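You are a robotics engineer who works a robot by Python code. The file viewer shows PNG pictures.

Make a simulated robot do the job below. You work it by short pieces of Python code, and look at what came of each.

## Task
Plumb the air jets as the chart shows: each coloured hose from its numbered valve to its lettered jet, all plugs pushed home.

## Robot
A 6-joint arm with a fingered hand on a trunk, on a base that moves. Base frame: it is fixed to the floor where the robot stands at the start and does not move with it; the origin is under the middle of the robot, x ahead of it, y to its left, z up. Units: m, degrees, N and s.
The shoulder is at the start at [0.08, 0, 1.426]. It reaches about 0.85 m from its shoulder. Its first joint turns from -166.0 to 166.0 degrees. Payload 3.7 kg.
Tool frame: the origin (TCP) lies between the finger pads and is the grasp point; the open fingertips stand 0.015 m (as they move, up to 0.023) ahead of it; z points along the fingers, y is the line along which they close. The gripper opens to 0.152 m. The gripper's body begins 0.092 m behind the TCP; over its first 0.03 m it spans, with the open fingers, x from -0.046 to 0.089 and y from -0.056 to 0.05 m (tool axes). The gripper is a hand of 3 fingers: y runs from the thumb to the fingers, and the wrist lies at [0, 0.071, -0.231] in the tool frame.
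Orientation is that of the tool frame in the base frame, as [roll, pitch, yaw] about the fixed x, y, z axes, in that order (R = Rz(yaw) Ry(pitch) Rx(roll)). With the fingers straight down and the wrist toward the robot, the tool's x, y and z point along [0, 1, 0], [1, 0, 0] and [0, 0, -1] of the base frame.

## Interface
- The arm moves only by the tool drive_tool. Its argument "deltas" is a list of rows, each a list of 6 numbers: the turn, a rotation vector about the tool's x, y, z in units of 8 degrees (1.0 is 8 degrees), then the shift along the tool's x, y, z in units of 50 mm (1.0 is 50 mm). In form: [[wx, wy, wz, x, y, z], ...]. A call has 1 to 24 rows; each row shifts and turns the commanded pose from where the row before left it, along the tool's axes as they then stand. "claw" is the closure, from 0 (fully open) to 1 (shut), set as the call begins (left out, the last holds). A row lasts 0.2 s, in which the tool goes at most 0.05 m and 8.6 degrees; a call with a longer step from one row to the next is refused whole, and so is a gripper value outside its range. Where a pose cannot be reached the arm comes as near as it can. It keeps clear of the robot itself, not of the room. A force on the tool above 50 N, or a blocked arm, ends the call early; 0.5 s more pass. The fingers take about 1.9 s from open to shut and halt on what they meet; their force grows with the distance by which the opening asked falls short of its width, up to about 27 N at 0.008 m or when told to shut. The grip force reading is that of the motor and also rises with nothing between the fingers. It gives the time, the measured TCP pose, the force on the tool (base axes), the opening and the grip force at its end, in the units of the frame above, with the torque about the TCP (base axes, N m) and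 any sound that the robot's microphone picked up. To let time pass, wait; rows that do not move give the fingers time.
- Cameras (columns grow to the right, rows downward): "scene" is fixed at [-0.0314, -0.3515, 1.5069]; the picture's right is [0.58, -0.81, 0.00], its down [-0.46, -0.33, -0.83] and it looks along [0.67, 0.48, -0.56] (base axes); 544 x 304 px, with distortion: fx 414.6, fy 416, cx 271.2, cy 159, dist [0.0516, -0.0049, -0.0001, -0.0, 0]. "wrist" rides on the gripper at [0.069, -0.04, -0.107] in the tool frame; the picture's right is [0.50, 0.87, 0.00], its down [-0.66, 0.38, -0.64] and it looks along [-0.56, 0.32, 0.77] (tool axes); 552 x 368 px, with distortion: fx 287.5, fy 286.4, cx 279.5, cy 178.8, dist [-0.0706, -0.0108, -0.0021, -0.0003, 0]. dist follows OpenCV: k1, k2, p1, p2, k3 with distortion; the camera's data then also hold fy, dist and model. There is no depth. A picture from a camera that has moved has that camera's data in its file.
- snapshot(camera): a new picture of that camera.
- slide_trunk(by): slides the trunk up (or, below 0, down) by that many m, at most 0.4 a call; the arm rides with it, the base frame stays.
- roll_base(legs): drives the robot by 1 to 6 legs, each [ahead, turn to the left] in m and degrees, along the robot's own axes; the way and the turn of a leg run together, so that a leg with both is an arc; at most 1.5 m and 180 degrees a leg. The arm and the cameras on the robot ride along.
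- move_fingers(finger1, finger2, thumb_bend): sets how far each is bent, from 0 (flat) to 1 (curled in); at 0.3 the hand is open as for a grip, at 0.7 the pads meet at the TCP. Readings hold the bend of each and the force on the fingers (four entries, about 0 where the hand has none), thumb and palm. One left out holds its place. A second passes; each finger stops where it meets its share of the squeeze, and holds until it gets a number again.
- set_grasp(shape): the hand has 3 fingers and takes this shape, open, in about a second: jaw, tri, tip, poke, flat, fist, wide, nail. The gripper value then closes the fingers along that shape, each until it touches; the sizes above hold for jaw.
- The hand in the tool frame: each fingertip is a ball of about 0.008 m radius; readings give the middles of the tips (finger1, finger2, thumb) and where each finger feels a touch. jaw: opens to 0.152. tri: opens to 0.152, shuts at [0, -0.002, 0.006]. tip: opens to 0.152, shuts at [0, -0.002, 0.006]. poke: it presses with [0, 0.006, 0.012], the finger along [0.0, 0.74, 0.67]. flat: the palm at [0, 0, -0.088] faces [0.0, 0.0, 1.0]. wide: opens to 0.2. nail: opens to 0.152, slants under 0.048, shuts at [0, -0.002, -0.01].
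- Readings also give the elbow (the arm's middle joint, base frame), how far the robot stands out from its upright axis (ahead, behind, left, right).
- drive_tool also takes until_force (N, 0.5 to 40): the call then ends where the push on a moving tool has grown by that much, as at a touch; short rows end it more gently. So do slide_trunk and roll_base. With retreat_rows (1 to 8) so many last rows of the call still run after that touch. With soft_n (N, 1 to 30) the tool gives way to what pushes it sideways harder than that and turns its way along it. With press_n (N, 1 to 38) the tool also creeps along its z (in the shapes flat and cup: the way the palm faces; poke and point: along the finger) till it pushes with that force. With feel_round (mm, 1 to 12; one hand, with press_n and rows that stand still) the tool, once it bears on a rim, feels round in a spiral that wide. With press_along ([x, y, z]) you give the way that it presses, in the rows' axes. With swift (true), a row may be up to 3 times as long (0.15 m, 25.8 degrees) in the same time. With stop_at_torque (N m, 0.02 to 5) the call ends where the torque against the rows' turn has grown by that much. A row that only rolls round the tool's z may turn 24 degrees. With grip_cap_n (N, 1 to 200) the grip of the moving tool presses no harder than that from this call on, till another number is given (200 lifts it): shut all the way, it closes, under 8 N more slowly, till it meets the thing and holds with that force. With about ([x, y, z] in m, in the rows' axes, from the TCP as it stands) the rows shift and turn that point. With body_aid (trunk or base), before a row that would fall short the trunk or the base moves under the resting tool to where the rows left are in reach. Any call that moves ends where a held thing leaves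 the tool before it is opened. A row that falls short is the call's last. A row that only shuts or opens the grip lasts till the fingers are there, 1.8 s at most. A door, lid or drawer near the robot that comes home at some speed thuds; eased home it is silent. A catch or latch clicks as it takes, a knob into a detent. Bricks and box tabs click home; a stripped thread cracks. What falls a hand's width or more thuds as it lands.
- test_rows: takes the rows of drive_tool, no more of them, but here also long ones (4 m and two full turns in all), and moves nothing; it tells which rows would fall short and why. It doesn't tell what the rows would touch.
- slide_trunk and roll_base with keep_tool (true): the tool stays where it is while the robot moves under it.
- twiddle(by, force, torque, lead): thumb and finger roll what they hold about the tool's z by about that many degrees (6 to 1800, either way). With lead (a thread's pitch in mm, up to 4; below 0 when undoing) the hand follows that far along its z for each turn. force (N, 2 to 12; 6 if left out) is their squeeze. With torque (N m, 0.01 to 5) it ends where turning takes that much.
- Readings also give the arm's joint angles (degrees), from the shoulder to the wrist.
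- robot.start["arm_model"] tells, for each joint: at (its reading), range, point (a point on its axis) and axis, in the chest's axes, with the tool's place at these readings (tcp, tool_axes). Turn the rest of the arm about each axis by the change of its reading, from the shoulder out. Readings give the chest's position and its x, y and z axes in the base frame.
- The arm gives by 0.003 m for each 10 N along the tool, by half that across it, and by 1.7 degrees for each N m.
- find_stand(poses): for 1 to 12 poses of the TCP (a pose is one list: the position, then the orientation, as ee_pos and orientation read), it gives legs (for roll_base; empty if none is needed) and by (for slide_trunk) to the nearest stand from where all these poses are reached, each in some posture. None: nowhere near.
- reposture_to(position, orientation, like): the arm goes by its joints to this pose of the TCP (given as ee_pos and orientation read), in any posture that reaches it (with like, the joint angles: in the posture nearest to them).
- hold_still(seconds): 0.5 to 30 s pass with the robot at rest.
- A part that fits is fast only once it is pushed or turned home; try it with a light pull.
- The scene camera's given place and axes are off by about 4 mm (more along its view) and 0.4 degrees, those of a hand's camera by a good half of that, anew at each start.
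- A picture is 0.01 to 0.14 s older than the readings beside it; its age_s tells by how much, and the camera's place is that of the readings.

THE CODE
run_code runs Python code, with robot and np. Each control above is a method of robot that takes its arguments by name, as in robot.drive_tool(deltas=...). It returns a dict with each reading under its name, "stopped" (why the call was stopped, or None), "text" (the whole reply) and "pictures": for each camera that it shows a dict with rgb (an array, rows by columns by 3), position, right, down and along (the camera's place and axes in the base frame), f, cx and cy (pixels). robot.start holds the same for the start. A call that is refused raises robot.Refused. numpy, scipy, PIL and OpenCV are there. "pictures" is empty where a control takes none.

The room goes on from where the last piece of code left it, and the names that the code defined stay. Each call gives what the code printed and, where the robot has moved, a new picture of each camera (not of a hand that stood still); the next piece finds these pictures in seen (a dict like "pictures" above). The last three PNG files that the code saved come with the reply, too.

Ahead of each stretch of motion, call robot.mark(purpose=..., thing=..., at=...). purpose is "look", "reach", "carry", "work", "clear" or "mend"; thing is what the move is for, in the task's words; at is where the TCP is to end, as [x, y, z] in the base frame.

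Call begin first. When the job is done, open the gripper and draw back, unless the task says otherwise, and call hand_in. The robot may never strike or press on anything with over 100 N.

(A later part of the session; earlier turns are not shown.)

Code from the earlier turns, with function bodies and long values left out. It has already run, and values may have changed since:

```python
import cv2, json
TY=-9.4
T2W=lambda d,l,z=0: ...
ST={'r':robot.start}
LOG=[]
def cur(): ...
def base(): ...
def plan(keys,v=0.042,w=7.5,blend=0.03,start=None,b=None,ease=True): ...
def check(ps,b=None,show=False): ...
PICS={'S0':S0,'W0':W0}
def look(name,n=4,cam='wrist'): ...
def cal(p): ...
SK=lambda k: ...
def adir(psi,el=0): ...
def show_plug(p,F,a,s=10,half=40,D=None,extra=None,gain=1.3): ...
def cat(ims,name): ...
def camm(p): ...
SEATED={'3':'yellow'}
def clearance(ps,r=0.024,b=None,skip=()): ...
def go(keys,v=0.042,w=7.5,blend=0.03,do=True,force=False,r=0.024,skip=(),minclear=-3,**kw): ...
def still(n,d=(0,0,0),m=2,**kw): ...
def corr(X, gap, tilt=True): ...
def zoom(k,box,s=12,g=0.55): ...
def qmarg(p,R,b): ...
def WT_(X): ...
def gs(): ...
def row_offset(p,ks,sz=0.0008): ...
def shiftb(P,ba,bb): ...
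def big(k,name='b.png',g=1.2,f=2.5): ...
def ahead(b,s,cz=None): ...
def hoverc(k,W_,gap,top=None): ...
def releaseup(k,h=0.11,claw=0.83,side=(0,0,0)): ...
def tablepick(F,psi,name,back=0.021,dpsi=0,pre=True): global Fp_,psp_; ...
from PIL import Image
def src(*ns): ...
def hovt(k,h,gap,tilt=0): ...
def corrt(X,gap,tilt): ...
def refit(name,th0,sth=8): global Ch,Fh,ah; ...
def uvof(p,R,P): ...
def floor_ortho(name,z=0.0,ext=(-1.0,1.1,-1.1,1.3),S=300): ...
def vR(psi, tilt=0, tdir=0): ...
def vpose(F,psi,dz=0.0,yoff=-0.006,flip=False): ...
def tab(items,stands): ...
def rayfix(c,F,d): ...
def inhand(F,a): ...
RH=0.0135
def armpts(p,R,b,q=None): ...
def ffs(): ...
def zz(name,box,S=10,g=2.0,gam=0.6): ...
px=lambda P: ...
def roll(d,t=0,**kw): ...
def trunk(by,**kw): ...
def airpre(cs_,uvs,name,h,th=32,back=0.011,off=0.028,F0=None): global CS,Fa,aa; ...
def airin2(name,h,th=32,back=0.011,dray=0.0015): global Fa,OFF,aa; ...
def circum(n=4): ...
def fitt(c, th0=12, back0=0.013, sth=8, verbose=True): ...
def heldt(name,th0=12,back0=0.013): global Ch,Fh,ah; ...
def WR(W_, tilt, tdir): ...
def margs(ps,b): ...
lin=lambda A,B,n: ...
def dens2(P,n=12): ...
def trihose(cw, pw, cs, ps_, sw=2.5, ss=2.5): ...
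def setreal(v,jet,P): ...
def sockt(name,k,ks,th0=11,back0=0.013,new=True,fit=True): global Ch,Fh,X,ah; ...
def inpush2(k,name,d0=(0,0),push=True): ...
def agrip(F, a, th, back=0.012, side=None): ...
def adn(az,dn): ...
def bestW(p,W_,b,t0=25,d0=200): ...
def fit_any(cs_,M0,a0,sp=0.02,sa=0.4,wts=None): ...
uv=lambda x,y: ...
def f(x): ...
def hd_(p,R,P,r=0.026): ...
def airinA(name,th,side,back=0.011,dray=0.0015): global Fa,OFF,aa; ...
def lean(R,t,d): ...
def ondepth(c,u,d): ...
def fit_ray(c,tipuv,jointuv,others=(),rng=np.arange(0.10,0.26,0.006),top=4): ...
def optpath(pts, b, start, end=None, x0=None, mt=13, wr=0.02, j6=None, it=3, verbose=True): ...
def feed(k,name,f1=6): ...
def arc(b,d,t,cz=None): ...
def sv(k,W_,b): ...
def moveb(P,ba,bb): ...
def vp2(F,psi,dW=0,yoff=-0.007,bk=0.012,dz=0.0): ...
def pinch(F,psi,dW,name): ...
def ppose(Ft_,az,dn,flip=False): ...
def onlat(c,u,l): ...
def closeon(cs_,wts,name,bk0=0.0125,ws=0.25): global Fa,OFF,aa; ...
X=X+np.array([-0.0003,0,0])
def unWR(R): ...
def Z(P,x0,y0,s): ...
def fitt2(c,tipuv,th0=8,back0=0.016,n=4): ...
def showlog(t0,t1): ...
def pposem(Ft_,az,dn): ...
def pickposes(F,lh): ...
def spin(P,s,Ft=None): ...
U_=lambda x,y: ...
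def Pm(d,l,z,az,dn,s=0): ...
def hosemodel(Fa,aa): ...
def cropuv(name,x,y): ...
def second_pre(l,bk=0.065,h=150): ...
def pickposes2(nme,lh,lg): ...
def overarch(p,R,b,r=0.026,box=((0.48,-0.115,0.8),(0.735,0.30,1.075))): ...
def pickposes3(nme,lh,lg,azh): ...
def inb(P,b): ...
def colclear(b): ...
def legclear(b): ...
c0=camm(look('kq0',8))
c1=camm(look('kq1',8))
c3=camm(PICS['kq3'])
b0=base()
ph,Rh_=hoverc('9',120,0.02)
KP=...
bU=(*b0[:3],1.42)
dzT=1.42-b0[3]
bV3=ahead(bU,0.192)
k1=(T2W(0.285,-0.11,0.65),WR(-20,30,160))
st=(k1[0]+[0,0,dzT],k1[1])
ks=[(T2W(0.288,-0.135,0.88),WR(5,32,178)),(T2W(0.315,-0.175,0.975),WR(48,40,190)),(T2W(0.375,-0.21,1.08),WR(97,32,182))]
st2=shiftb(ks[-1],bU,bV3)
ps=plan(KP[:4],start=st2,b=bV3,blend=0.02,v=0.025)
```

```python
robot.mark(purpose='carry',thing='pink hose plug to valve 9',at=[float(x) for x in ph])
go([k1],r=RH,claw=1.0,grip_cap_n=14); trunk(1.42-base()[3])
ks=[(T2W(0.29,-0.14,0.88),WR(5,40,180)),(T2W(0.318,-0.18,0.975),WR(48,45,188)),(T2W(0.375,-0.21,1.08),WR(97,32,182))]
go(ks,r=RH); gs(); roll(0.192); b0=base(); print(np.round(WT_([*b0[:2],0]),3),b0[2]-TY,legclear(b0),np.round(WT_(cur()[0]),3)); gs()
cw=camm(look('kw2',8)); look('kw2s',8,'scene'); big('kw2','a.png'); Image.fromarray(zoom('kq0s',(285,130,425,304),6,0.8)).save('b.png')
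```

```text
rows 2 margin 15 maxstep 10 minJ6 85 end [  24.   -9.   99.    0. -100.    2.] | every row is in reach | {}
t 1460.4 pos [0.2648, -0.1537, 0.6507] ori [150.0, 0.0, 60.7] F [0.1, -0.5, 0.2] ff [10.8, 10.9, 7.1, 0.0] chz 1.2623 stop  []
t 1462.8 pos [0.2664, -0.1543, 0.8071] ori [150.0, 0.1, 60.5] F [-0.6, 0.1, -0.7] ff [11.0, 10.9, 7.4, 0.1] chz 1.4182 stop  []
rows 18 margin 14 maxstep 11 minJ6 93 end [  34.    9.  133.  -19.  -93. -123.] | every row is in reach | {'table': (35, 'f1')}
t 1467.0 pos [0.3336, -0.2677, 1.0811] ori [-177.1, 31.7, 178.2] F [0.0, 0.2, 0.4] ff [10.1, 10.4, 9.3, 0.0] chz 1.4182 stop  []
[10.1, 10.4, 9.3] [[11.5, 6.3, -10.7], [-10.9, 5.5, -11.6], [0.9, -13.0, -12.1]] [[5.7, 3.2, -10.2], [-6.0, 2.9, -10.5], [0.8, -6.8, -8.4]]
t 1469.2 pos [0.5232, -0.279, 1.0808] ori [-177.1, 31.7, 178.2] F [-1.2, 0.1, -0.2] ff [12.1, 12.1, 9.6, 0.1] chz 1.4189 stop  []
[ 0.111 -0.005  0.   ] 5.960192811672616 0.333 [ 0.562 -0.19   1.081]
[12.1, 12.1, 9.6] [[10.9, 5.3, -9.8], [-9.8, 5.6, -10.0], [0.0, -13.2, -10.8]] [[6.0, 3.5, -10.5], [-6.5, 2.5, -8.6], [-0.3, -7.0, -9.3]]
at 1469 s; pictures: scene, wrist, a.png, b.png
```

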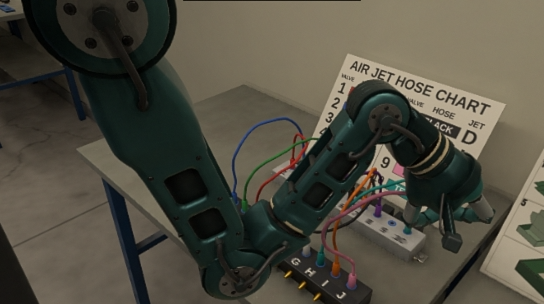

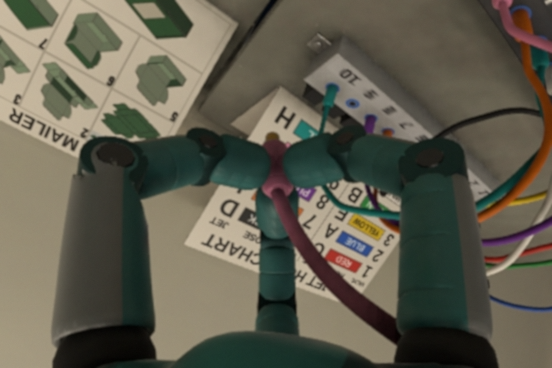

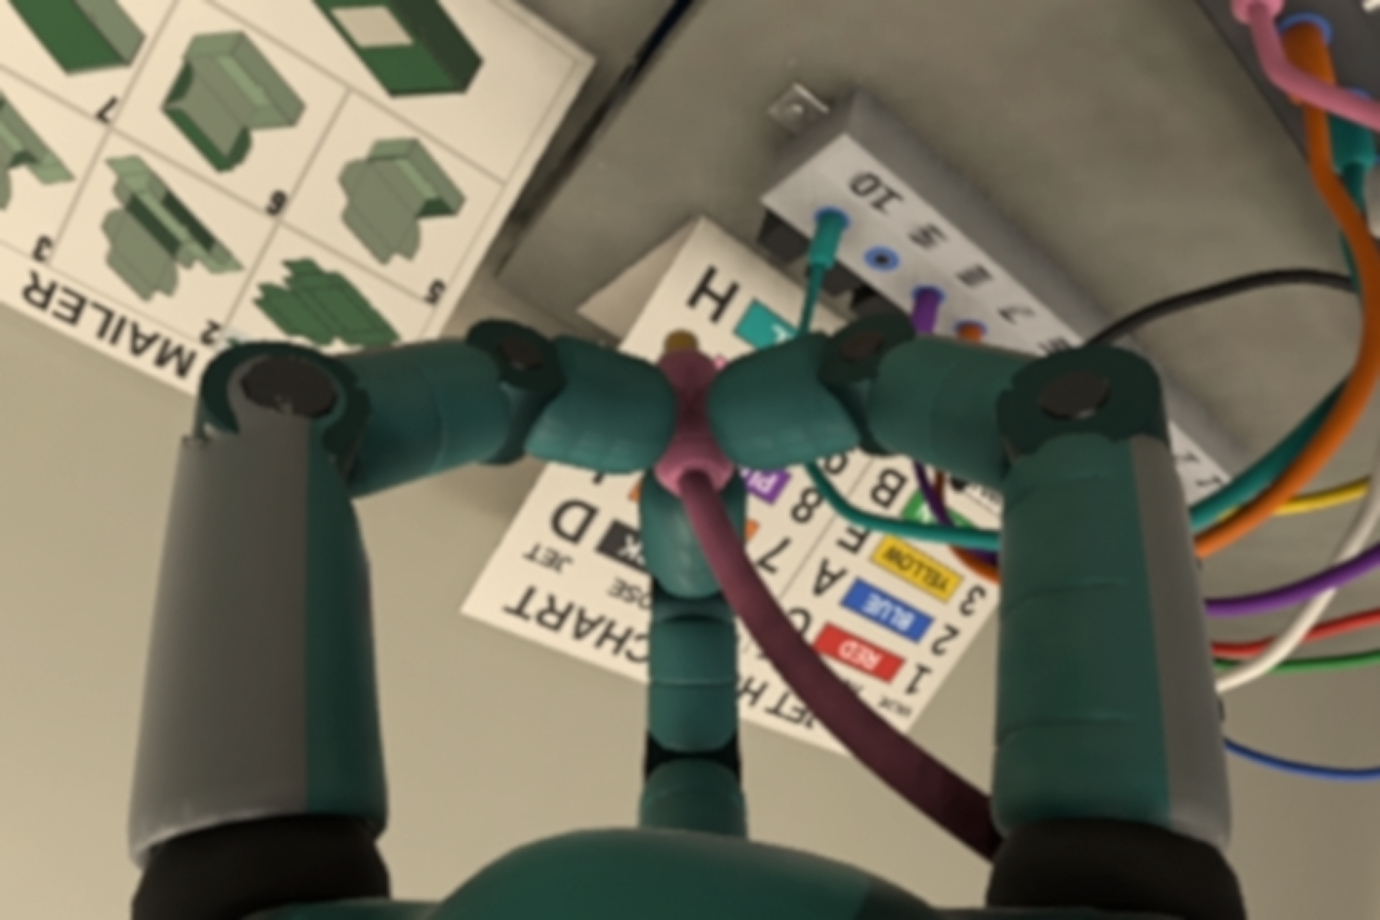

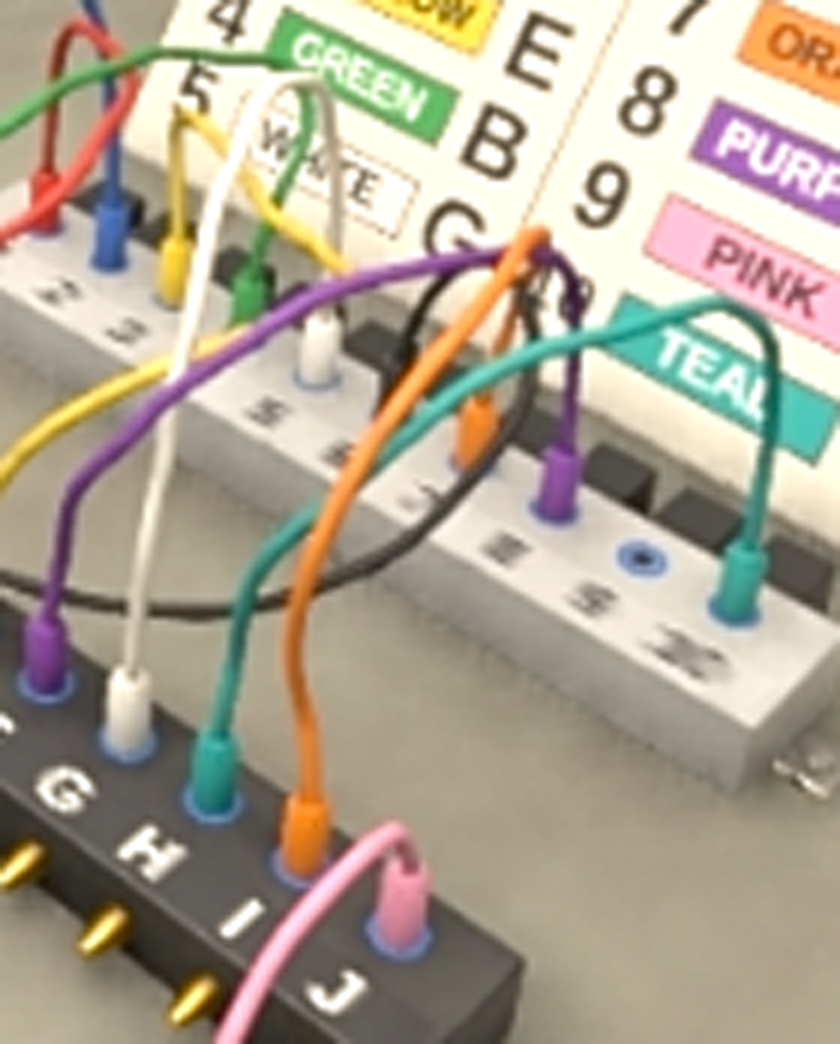

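```python
Fh,ah,Ch=fitt(cw,6,0.0155); ph,Rh_=hoverc('9',120,0.02); print(np.round(WT_(ph),3),unWR(Rh_))
Rb=WR(120,9,315)
keys2=[(T2W(0.66,-0.125,1.09),WR(108,22,185)),(T2W(0.742,-0.072,1.06),WR(118,12,200)),(T2W(0.768,-0.057,1.0),lean(Rb,9,165)),(T2W(0.766,-0.057,0.934),lean(Rb,8,155))]
go(keys2,r=RH,blend=0.02,v=0.025,until_force=6); gs(); look('kv0',8)
```

```text
centre [ 0.1  0.2 -9.8] back 16.9 theta 4.6 ntilt -0.9 off 0.2 0.2 sc 1.61 tip [-0.3 -2.5 25.8]
[ 0.697 -0.055  0.921] (120, 5, 311)
rows 16 margin 15 maxstep 10 minJ6 67 end [   7.   48.   39.  -33.  -67. -113.] | every row is in reach | {}
t 1483.8 pos [0.7446, -0.1807, 0.9328] ori [177.8, 2.2, -159.2] F [-0.2, -0.6, 0.0] ff [11.9, 12.0, 10.5, 0.0] chz 1.4189 stop  []
[11.9, 12.0, 10.5] [[10.9, 5.3, -9.8], [-9.8, 5.6, -10.0], [0.0, -13.2, -10.8]] [[6.4, 2.1, -8.8], [-6.1, 2.9, -8.7], [0.7, -6.8, -7.6]]
at 1484 s; pictures: scene, wrist
```

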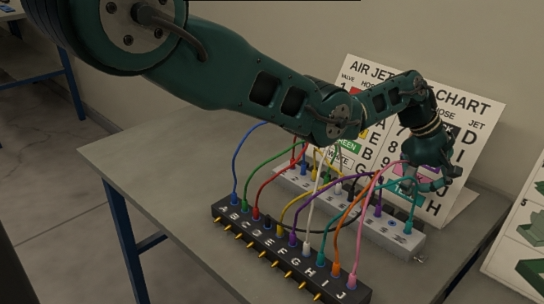

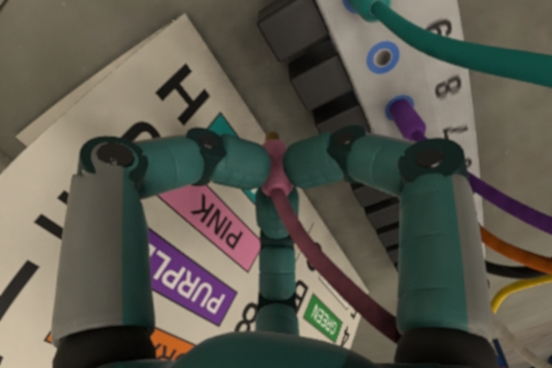

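```python
c0_=camm(PICS['kv0']); Fh,ah,Ch=fitt(c0_,5,0.0165); x0_,v0_=row_offset(c0_,['9']); print(np.round(x0_*1e3,1),v0_)
pe0,Re0=c0_['ee']; cat([show_plug(c0_,pe0+Re0@Fh,Re0@ah,s=6,half=60,gain=1.5)],'b.png')
ph,Rh_=hoverc('9',120,0.02)
if np.degrees(np.arccos(-Rh_[2,2]))<12:
    go([(ph,Rh_)],v=0.015,r=RH,until_force=6); gs(); sockt('kv1','9',['9'],fit=False)
```

```text
centre [-0.  -0.  -9.4] back 17.4 theta 4.5 ntilt -0.8 off 0.2 0.2 sc 1.51 tip [-0.3 -2.6 26.3]
[-0.6  1.9 -0.1] 0.507386864598075
rows 6 margin 35 maxstep 6 minJ6 67 end [   7.   34.   64.  -31.  -80. -121.] | every row is in reach | {'plugs': (23, 'th')}
t 1487.0 pos [0.6783, -0.1681, 0.9219] ori [175.6, -0.8, -159.1] F [-0.6, -0.8, -0.4] ff [11.9, 12.0, 10.5, 0.0] chz 1.4189 stop  []
[11.9, 12.0, 10.5] [[10.9, 5.3, -9.8], [-9.8, 5.6, -10.0], [0.0, -13.2, -10.8]] [[6.0, 3.2, -8.2], [-5.9, 3.1, -9.0], [0.4, -6.7, -8.0]]
row [ 0.4  2.1 -0.1] 0.55
tip rel [-0.6 -2.1 20.2] tilt 0.1
at 1487 s; pictures: scene, wrist, b.png, a.png
```

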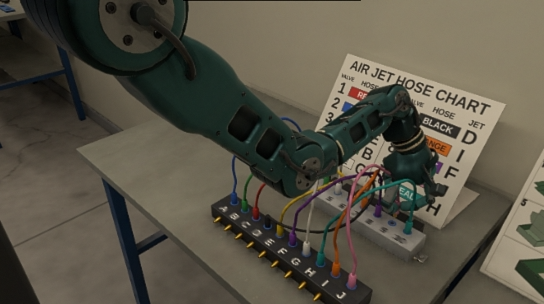

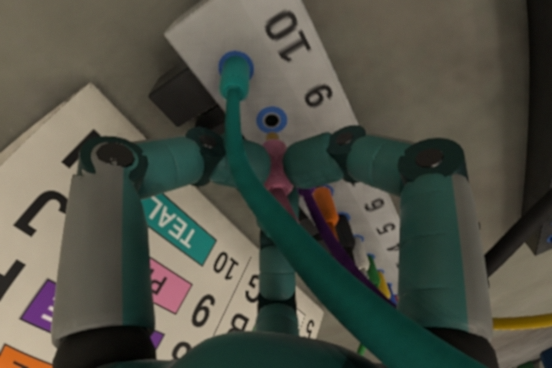

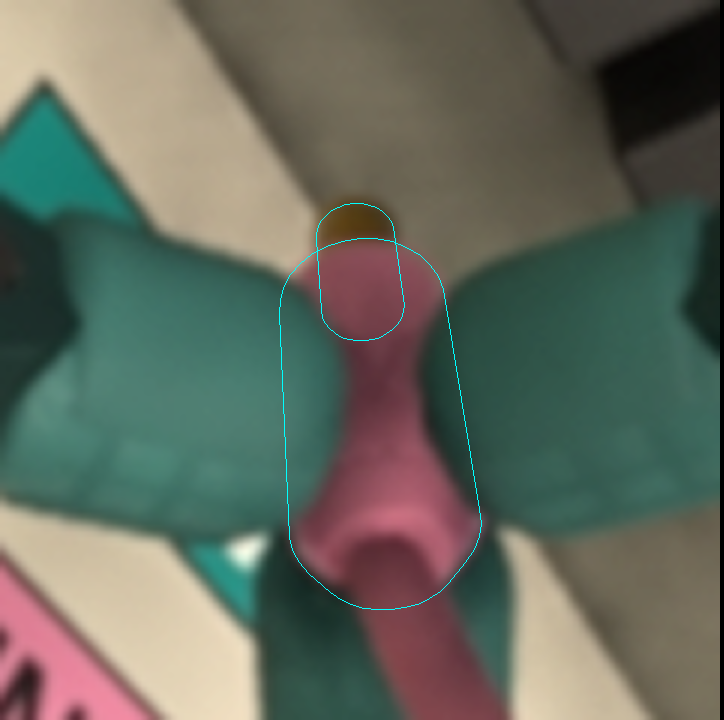

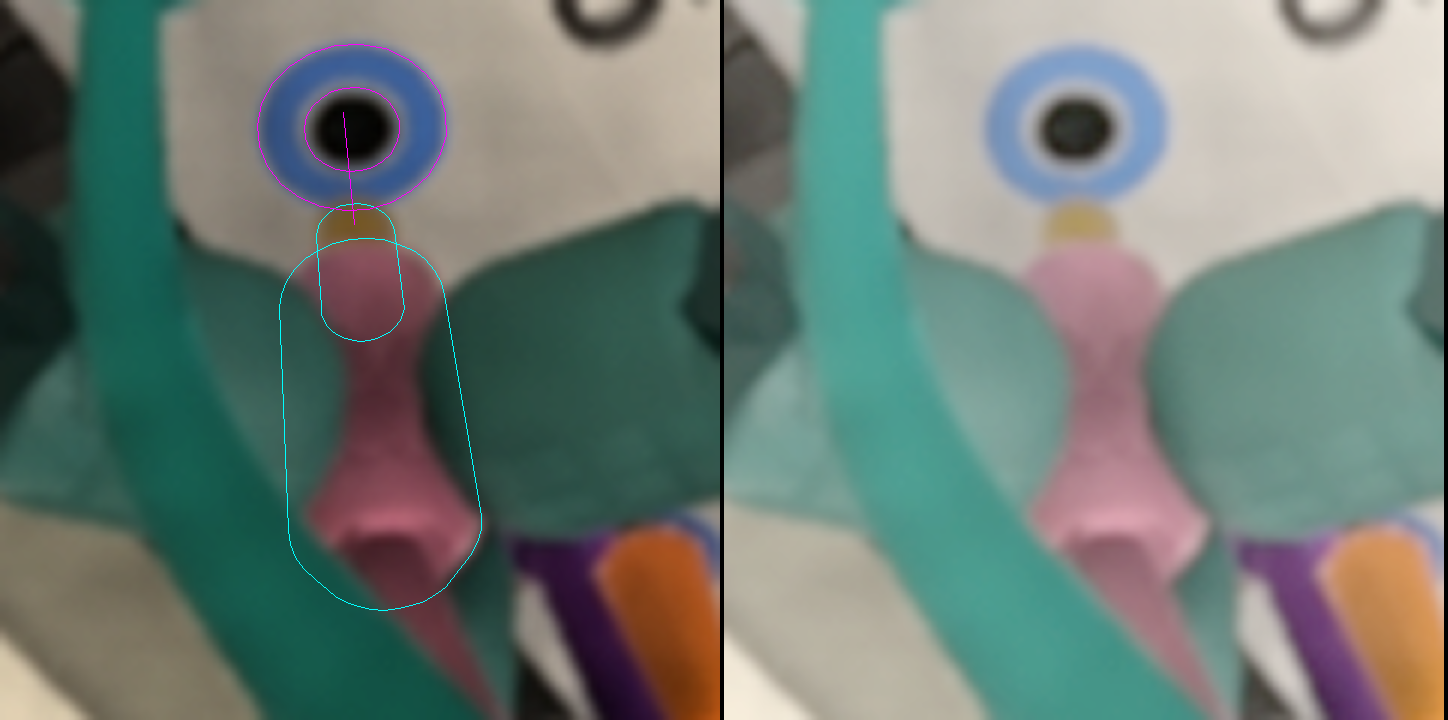

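```python
go([corr(X,0.003)],v=0.008,w=4,r=RH,until_force=5); gs(); sockt('kv2','9',['9'],fit=False)
```

```text
rows 4 margin 36 maxstep 1 minJ6 77 end [   7.   34.   60.  -31.  -77. -119.] | every row is in reach | {'valves': (30, 'th'), 'plugs': (10, 'th')}
t 1488.4 pos [0.678, -0.1657, 0.9043] ori [175.6, -0.8, -159.1] F [0.4, 0.6, 0.5] ff [11.9, 12.0, 10.5, 0.0] chz 1.4189 stop  []
[11.9, 12.0, 10.5] [[10.9, 5.3, -9.8], [-9.8, 5.6, -10.0], [0.0, -13.2, -10.8]] [[5.3, 2.9, -9.1], [-5.5, 3.2, -8.5], [-0.1, -7.2, -9.1]]
row [-0.5  1.5 -0.1] 0.4
tip rel [0.  0.9 2.6] tilt 0.1
at 1488 s; pictures: scene, wrist, a.png
```

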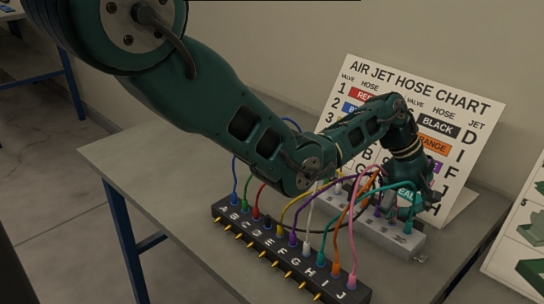

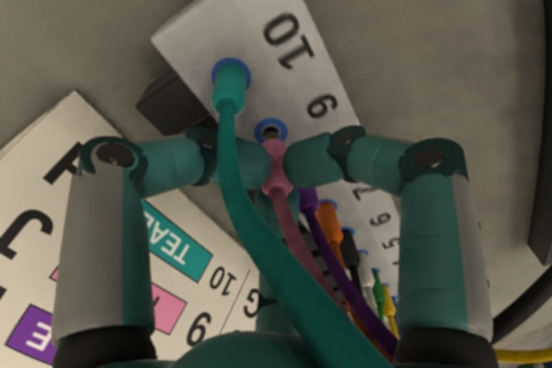

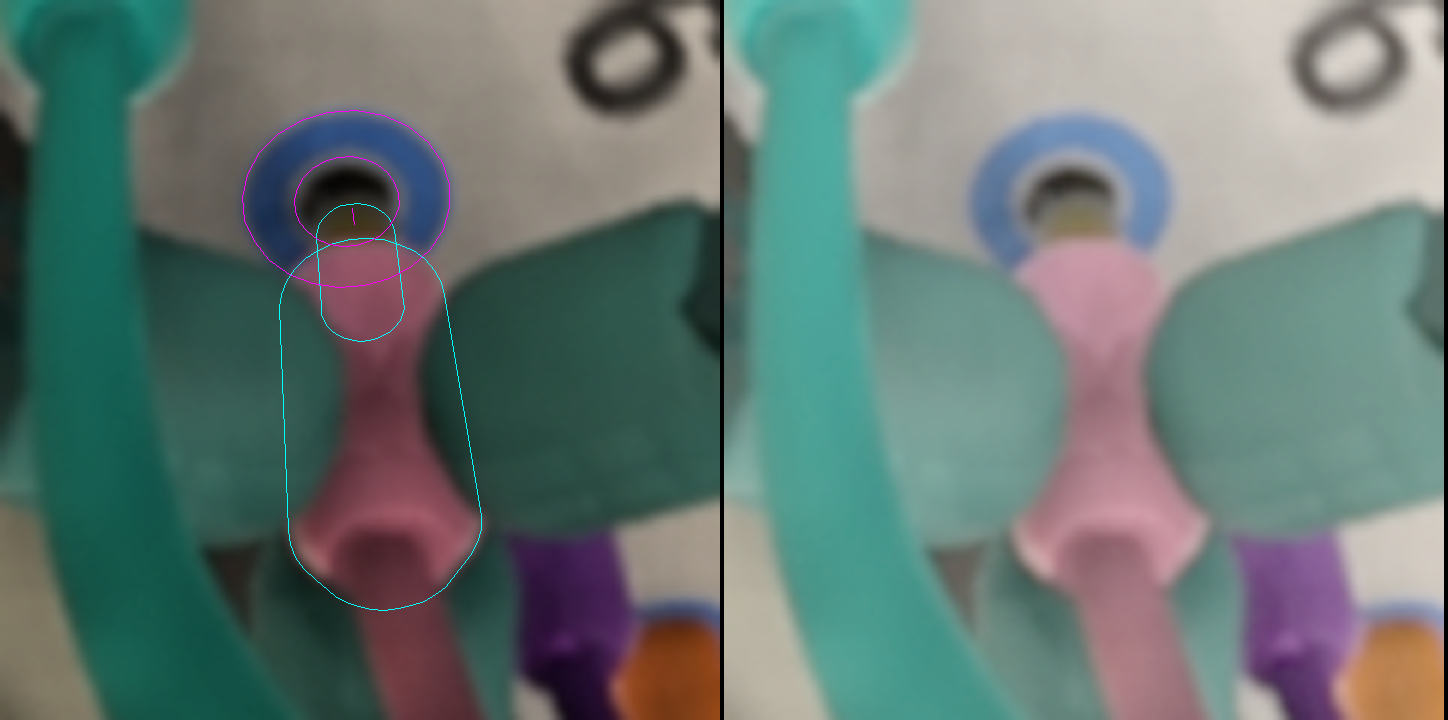

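```python
robot.mark(purpose='work',thing='push pink plug home in valve 9',at=[float(x) for x in cur()[0]-[0,0,0.017]])
sn=inpush2('9','kv3',(0.0001,-0.0006))
```

```text
t 1490.1 pos [0.6787, -0.1661, 0.8955] ori [175.6, -0.7, -159.2] F [0.4, 1.6, 3.2] ff [12.2, 13.6, 10.7, 0.0] chz 1.4189 stop  []
tip depth -6.2
t 1492.2 pos [0.6797, -0.1661, 0.8865] ori [175.9, -0.4, -159.1] F [-2.7, 3.5, 20.4] ff [27.2, 26.8, 29.1, 0.0] chz 1.4178 stop  ['heard: snap']
[27.2, 26.8, 29.1] [[11.2, 6.3, -10.6], [-11.6, 6.1, -10.2], [-0.1, -13.0, -11.6]] [[5.0, 3.1, -6.3], [-5.4, 2.7, -5.1], [0.0, -6.1, -6.1]]
True
tip rel [  2.    0.4 -15.2] tilt 0.6
at 1492 s; pictures: scene, wrist, a.png
```

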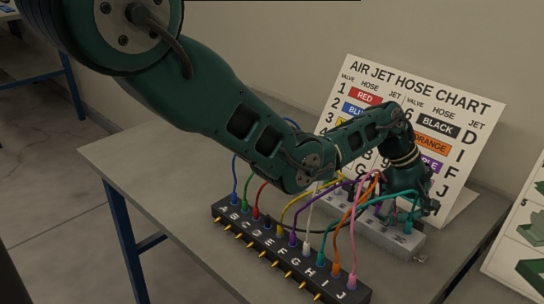

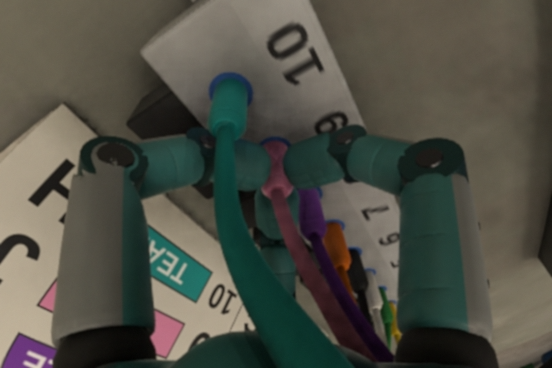

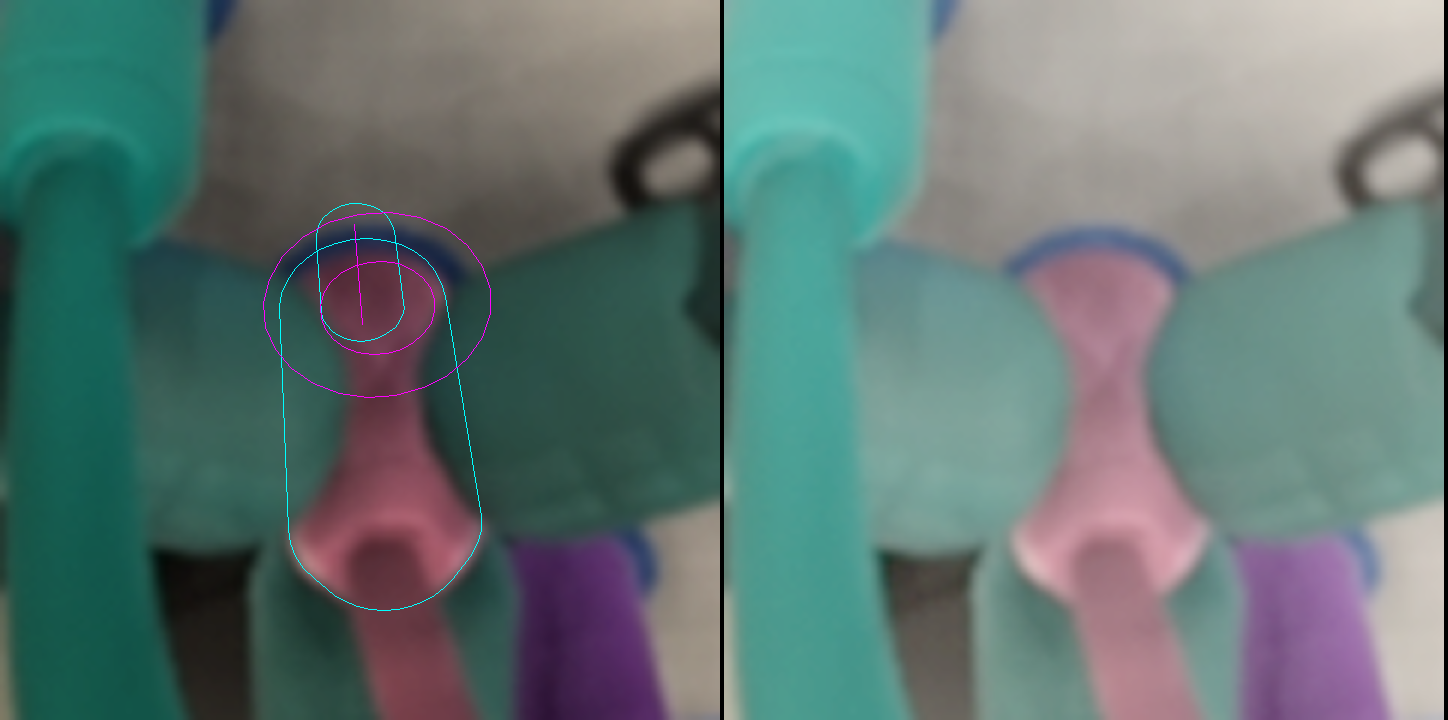

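```python
SEATED['9']='pink'
robot.mark(purpose='clear',thing='pink hose plug in valve 9',at=[float(x) for x in T2W(0.792,-0.067,0.945)])
still(2,(0,0,0.005)); still(4,(0,0,0.010),m=4,claw=0.79)
pc,Rc_=ST['cmd']; print(np.round(WT_(pc),3))
go([(T2W(0.701,-0.056,0.916),Rc_),(T2W(0.725,-0.067,0.926),lean(Rc_,2,175)),(T2W(0.76,-0.071,0.932),lean(Rc_,5,175)),(T2W(0.792,-0.067,0.945),lean(Rc_,10,175))],v=0.02,r=0.024,blend=0.01,until_force=4,skip=('9',),minclear=-6); gs(); look('kv4',6); look('kv4s',8,'scene')
```

```text
t 1492.8 pos [0.6797, -0.166, 0.8867] ori [175.8, -0.5, -159.2] F [0.4, 0.8, 9.6] ff [25.5, 25.7, 27.3, 0.1] chz 1.4167 stop  []
t 1494.1 pos [0.6782, -0.1661, 0.8904] ori [175.5, -0.9, -159.0] F [0.9, -0.2, 0.5] ff [0.0, 0.1, 0.1, 0.0] chz 1.4179 stop  []
[ 0.697 -0.053  0.892]
rows 8 margin 37 maxstep 6 minJ6 62 end [   8.   49.   39.  -35.  -62. -110.] | every row is in reach | {'valves': (26, 'th'), 'chart': (35, 'th'), 'plugs': (8, 'th')}
t 1499.3 pos [0.7685, -0.1938, 0.9445] ori [-178.8, 7.4, -158.8] F [-0.3, -0.2, 0.3] ff [0.1, 0.1, 0.1, 0.0] chz 1.4179 stop  []
[0.1, 0.1, 0.1] [[20.9, 11.0, -9.7], [-21.0, 12.2, -9.8], [0.4, -24.3, -10.5]] []
at 1499 s; pictures: scene, wrist
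```

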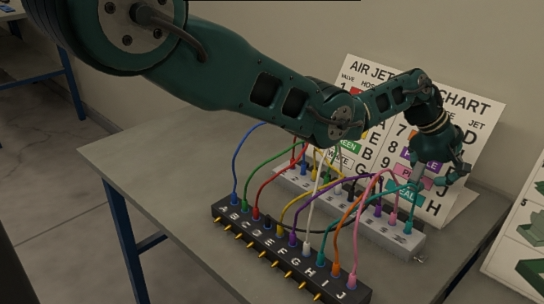

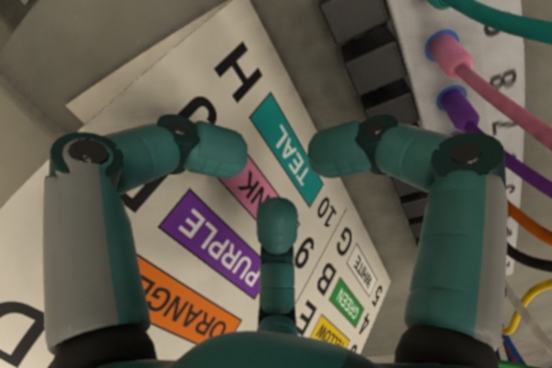

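```python
kz=[(T2W(0.79,-0.075,1.04),WR(116,12,200)),(T2W(0.72,-0.155,1.115),WR(108,22,185)),(T2W(0.56,-0.19,1.13),WR(105,30,180))]
b0=base(); ps=plan(kz,start=ST['cmd']); print([overarch(p,R,b0) for p,R in ps])
robot.mark(purpose='clear',thing='the plumbed hoses',at=[float(x) for x in kz[-1][0]-adir(b0[2])*0.25])
go(kz,r=0.026); look('z0',10); roll(-0.25); look('z1',10); look('zs',24,'scene')
Image.fromarray(zoom('zs',(200,105,435,304),6,0.8)).save('a.png'); big('z0','b.png'); big('z1','c.png')
```

```text
[(-24, 'f1'), (-25, 'f1'), (-27, 'f1'), (-24, 'f1'), (-15, 'f1'), (6, 'f1'), (31, 'f1'), (45, 'f1'), (51, 'f1'), (58, 'f1'), (65, 'f1'), (68, 'f1')]
rows 11 margin 8 maxstep 12 minJ6 62 end [  34.   16.  139.  -18. -102. -134.] | every row is in reach | {}
t 1502.0 pos [0.5221, -0.2804, 1.1295] ori [-171.4, 28.9, -171.8] F [0.1, 0.3, 0.1] ff [0.0, 0.1, 0.0, 0.0] chz 1.4179 stop  []
t 1503.9 pos [0.2715, -0.2647, 1.1303] ori [-171.5, 28.8, -171.9] F [0.2, 0.1, -1.0] ff [0.0, 0.0, 0.1, 0.0] chz 1.4174 stop  []
at 1504 s; pictures: scene, wrist, a.png, b.png, c.png
```

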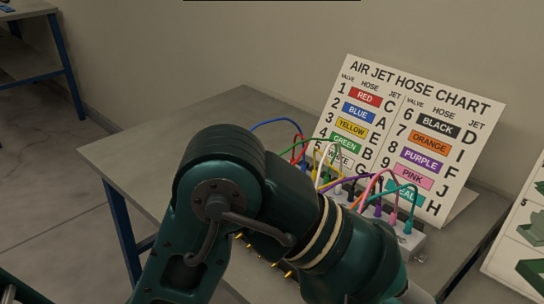

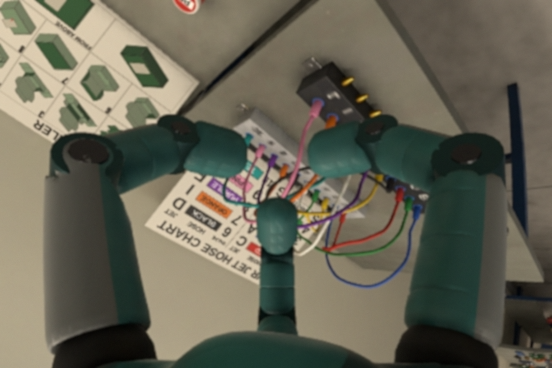

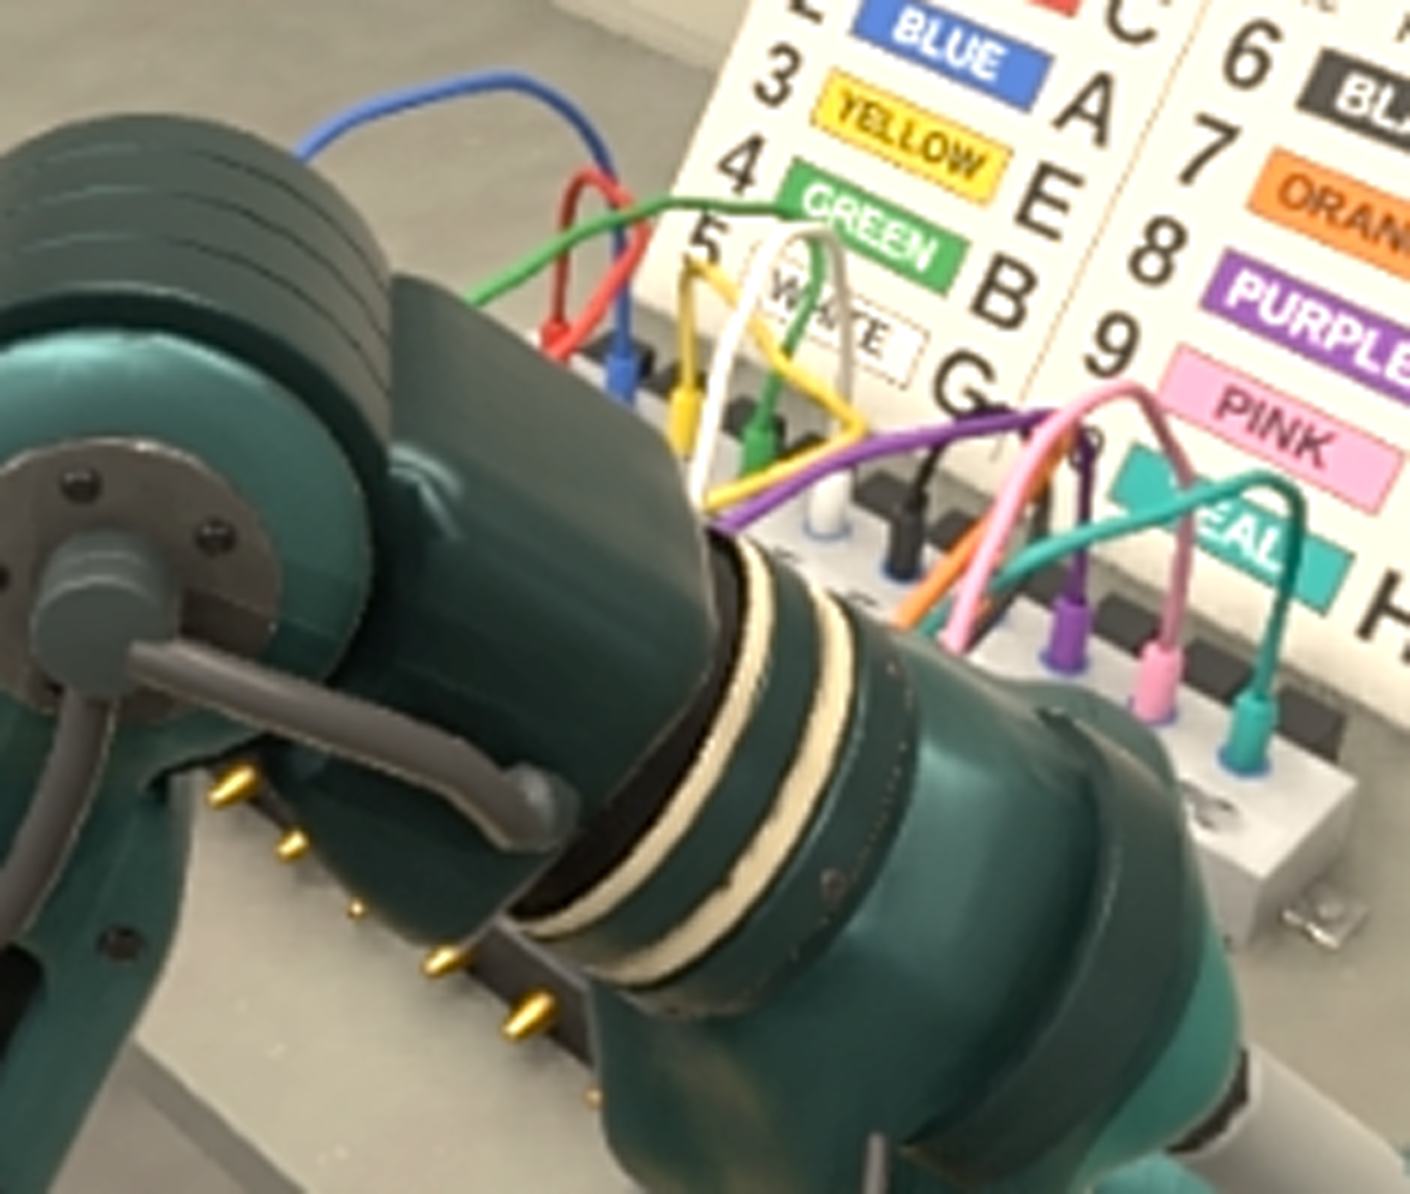

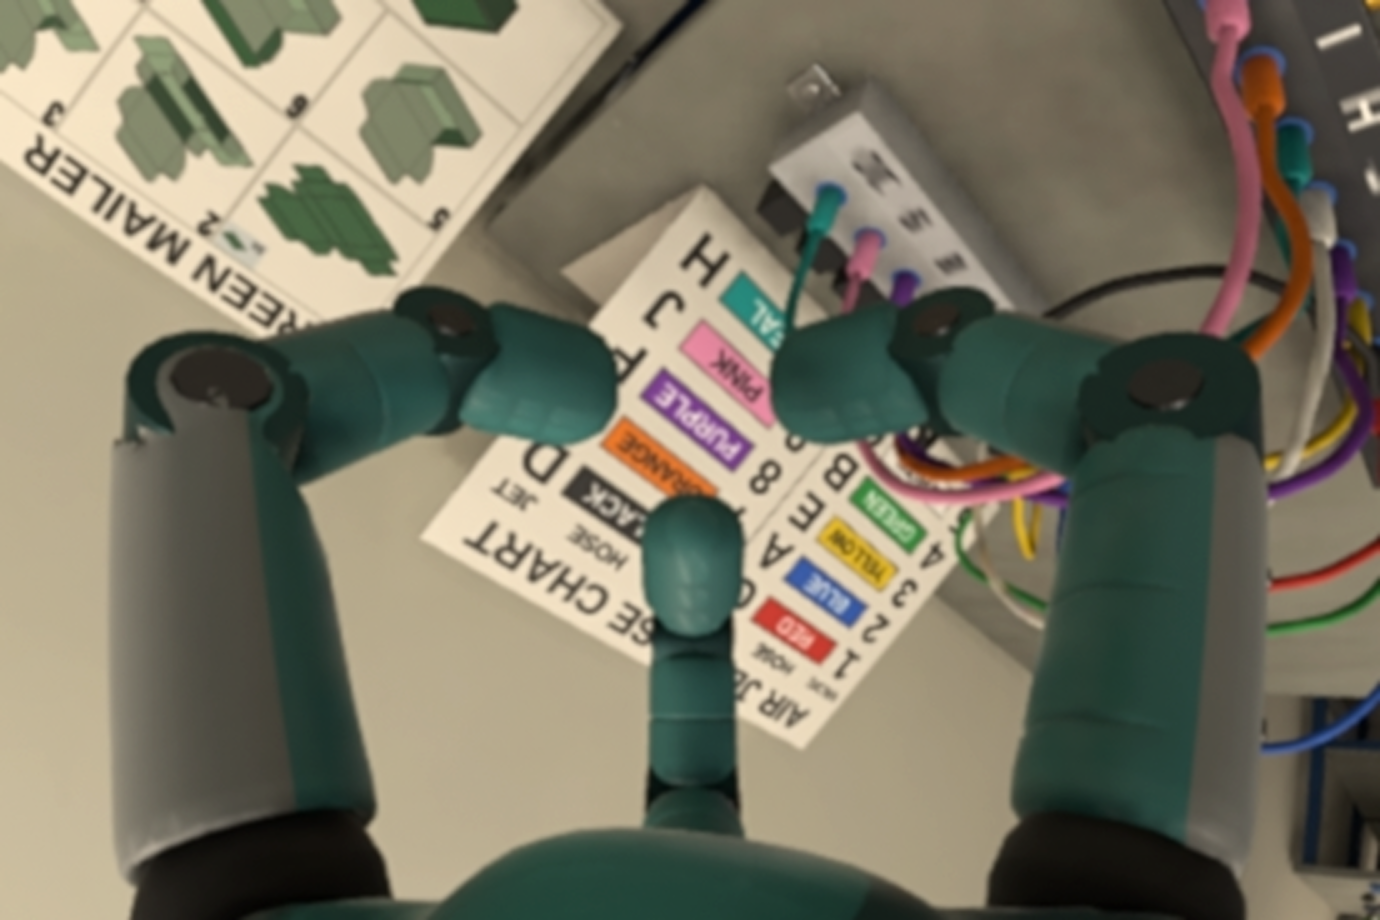

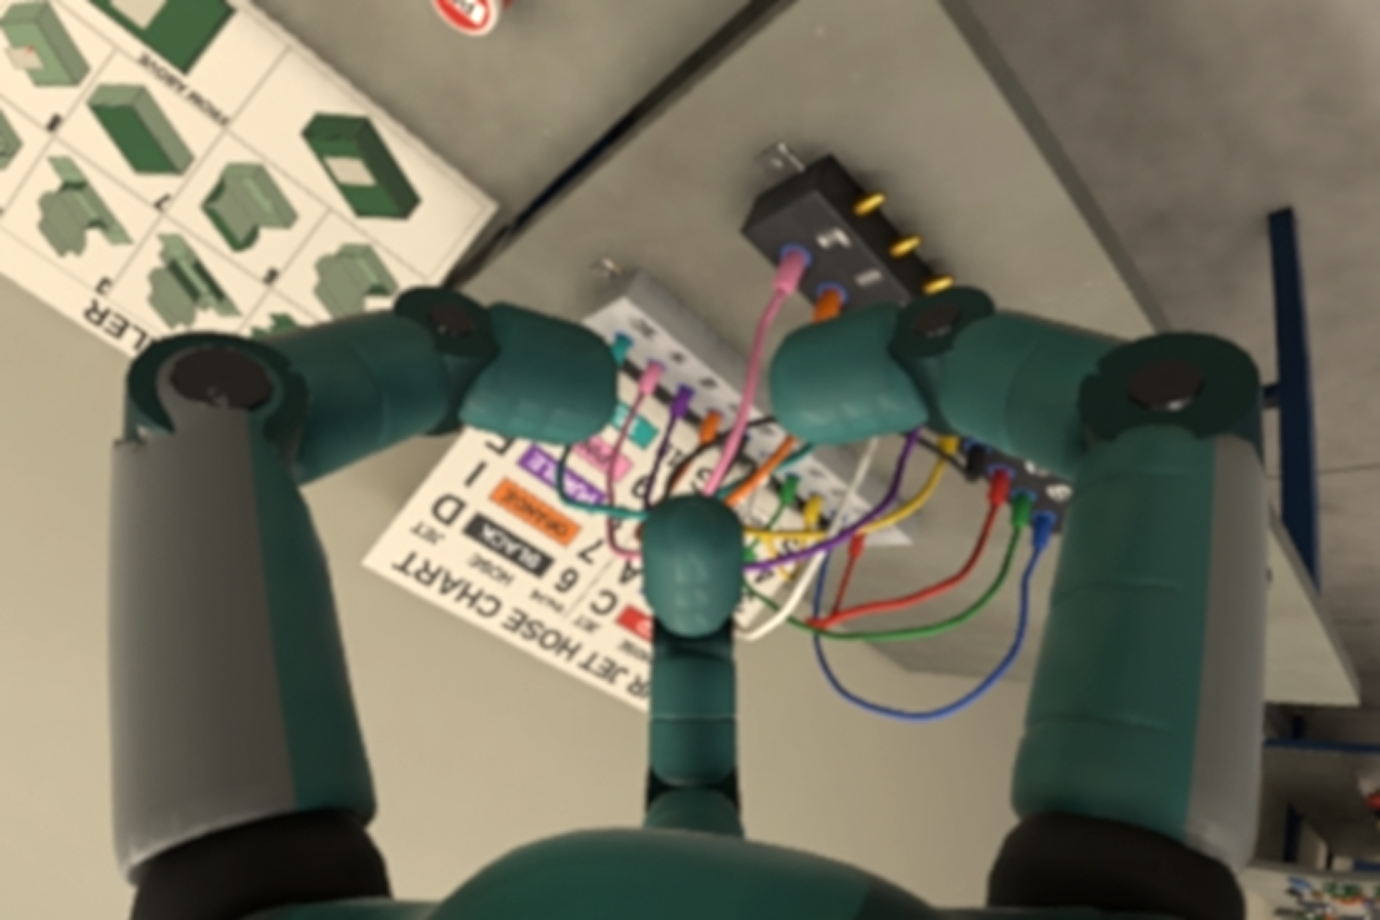

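```python
b0=base(); print(np.round(WT_([*b0[:2],0]),3),np.round(WT_(cur()[0]),3))
kz=[(T2W(0.30,0.02,1.05),WR(125,22,195)),(T2W(0.24,0.20,0.98),WR(150,12,215))]
robot.mark(purpose='clear',thing='the plumbed hoses',at=[float(x) for x in kz[-1][0]])
go(kz,r=0.07,claw=0.0); look('zs',30,'scene')
Image.fromarray(zoom('zs',(200,105,435,304),6,0.8)).save('a.png')
```

```text
[-0.138 -0.031  0.   ] [ 0.311 -0.217  1.13 ]
rows 12 margin 4 maxstep 8 minJ6 100 end [ -43.    6.  119.  -43. -100. -114.] | every row is in reach | {}
t 1506.8 pos [0.2681, 0.1574, 0.9791] ori [-174.8, 10.6, -128.8] F [-0.1, 0.7, -0.1] ff [0.0, 0.0, 0.0, 0.0] chz 1.4178 stop  []
at 1507 s; pictures: scene, wrist, a.png
```

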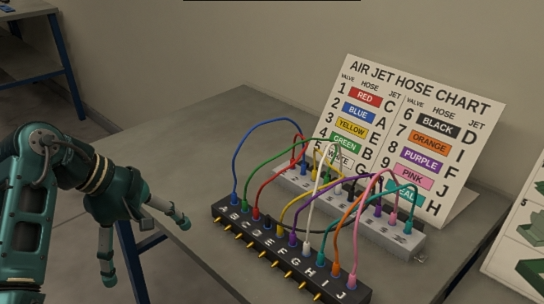

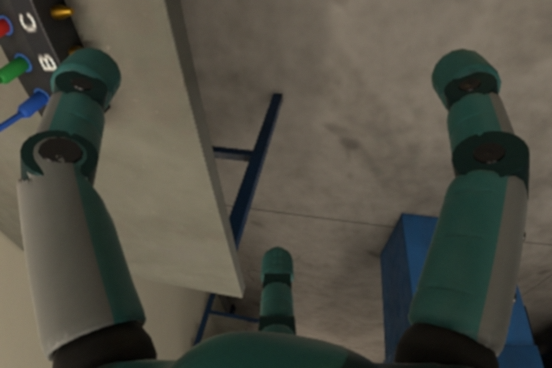

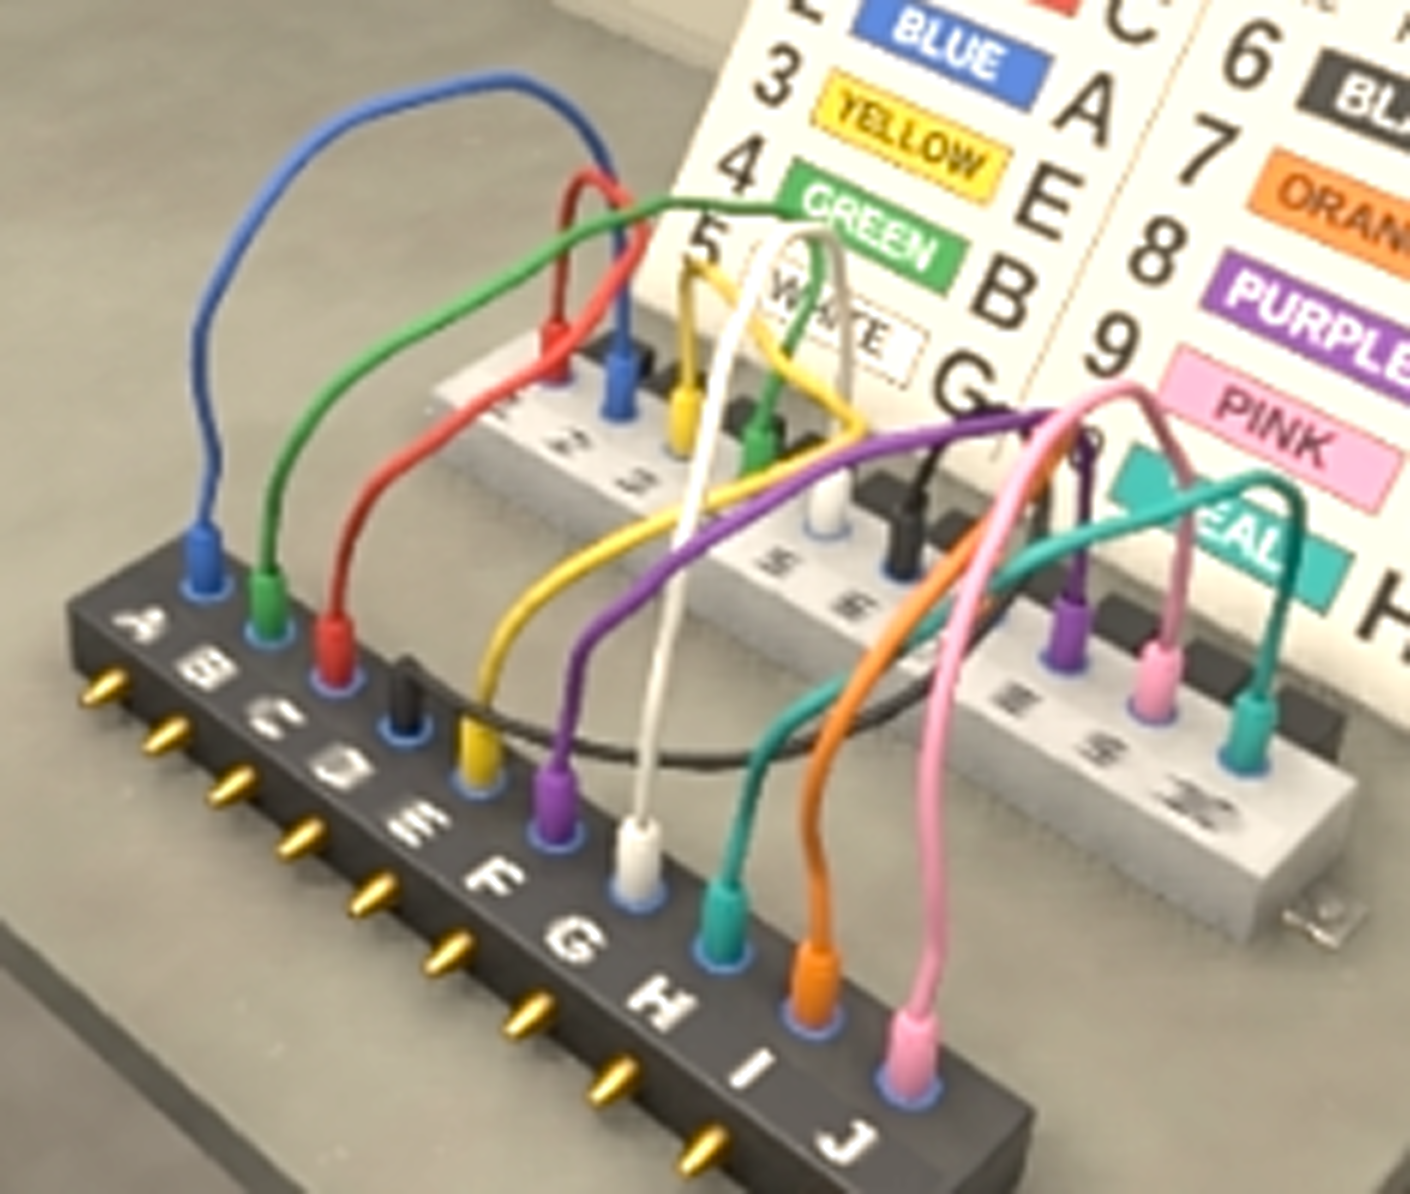

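```python
cs=cal(PICS['zs']); dn_=np.array([0,0,-1.]); rows_=[]
for ks_ in ([str(i) for i in range(1,11)],list('ABCDEFGHIJ')):
    row=[]
    for k in ks_:
        im=show_plug(cs,SK(k),dn_,s=7,half=11,gain=1.6); cv2.putText(im,k,(3,16),0,0.55,(255,255,0),2); row.append(im)
    rows_.append(np.hstack(row))
cw=camm(PICS['kv3']); cz1=camm(PICS['z1']); cw2=camm(PICS['ov4']); cw3=camm(PICS['bw2'])
ex=[show_plug(cw,SK('7'),dn_,s=4,half=38,gain=1.4),show_plug(cz1,SK('7'),dn_,s=16,half=10,gain=1.4)[:304,:304],show_plug(cz1,SK('4'),dn_,s=16,half=10,gain=1.4)[:304,:304],show_plug(cz1,SK('1'),dn_,s=16,half=10,gain=1.4)[:304,:304],show_plug(cw,SK('6'),dn_,s=4,half=38,gain=1.4)]
ex=np.hstack(ex); ex=np.pad(ex,((0,0),(0,1540-ex.shape[1]),(0,0)))
Image.fromarray(np.vstack(rows_+[ex])).save('a.png')
Image.fromarray(zoom('zs',(295,48,515,235),6,1.0)).save('b.png')
print([(r['time_s']) for r in LOG if 'snap' in r['text']], [(r['time_s'],[l for l in r['text'].split('\n') if l.startswith('heard')]) for r in LOG if 'heard' in r['text'] and 'snap' not in r['text']])
print(max(np.linalg.norm(r['force']) for r in LOG))
```

```text
[84.6, 244.8, 334.6, 394.5, 469.1, 501.4, 566.3, 597.6, 813.5, 860.1, 925.9, 1010.4, 1058.5, 1118.0, 1165.2, 1223.8, 1257.6, 1321.8, 1371.7, 1438.8, 1492.2] [(150.4, ['heard: thud']), (150.4, ['heard: thud']), (163.5, ['heard: thud']), (659.3, ['heard: thud']), (864.9, ['heard: pop'])]
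26.217551373078305
at 1507 s; pictures: a.png, b.png
```

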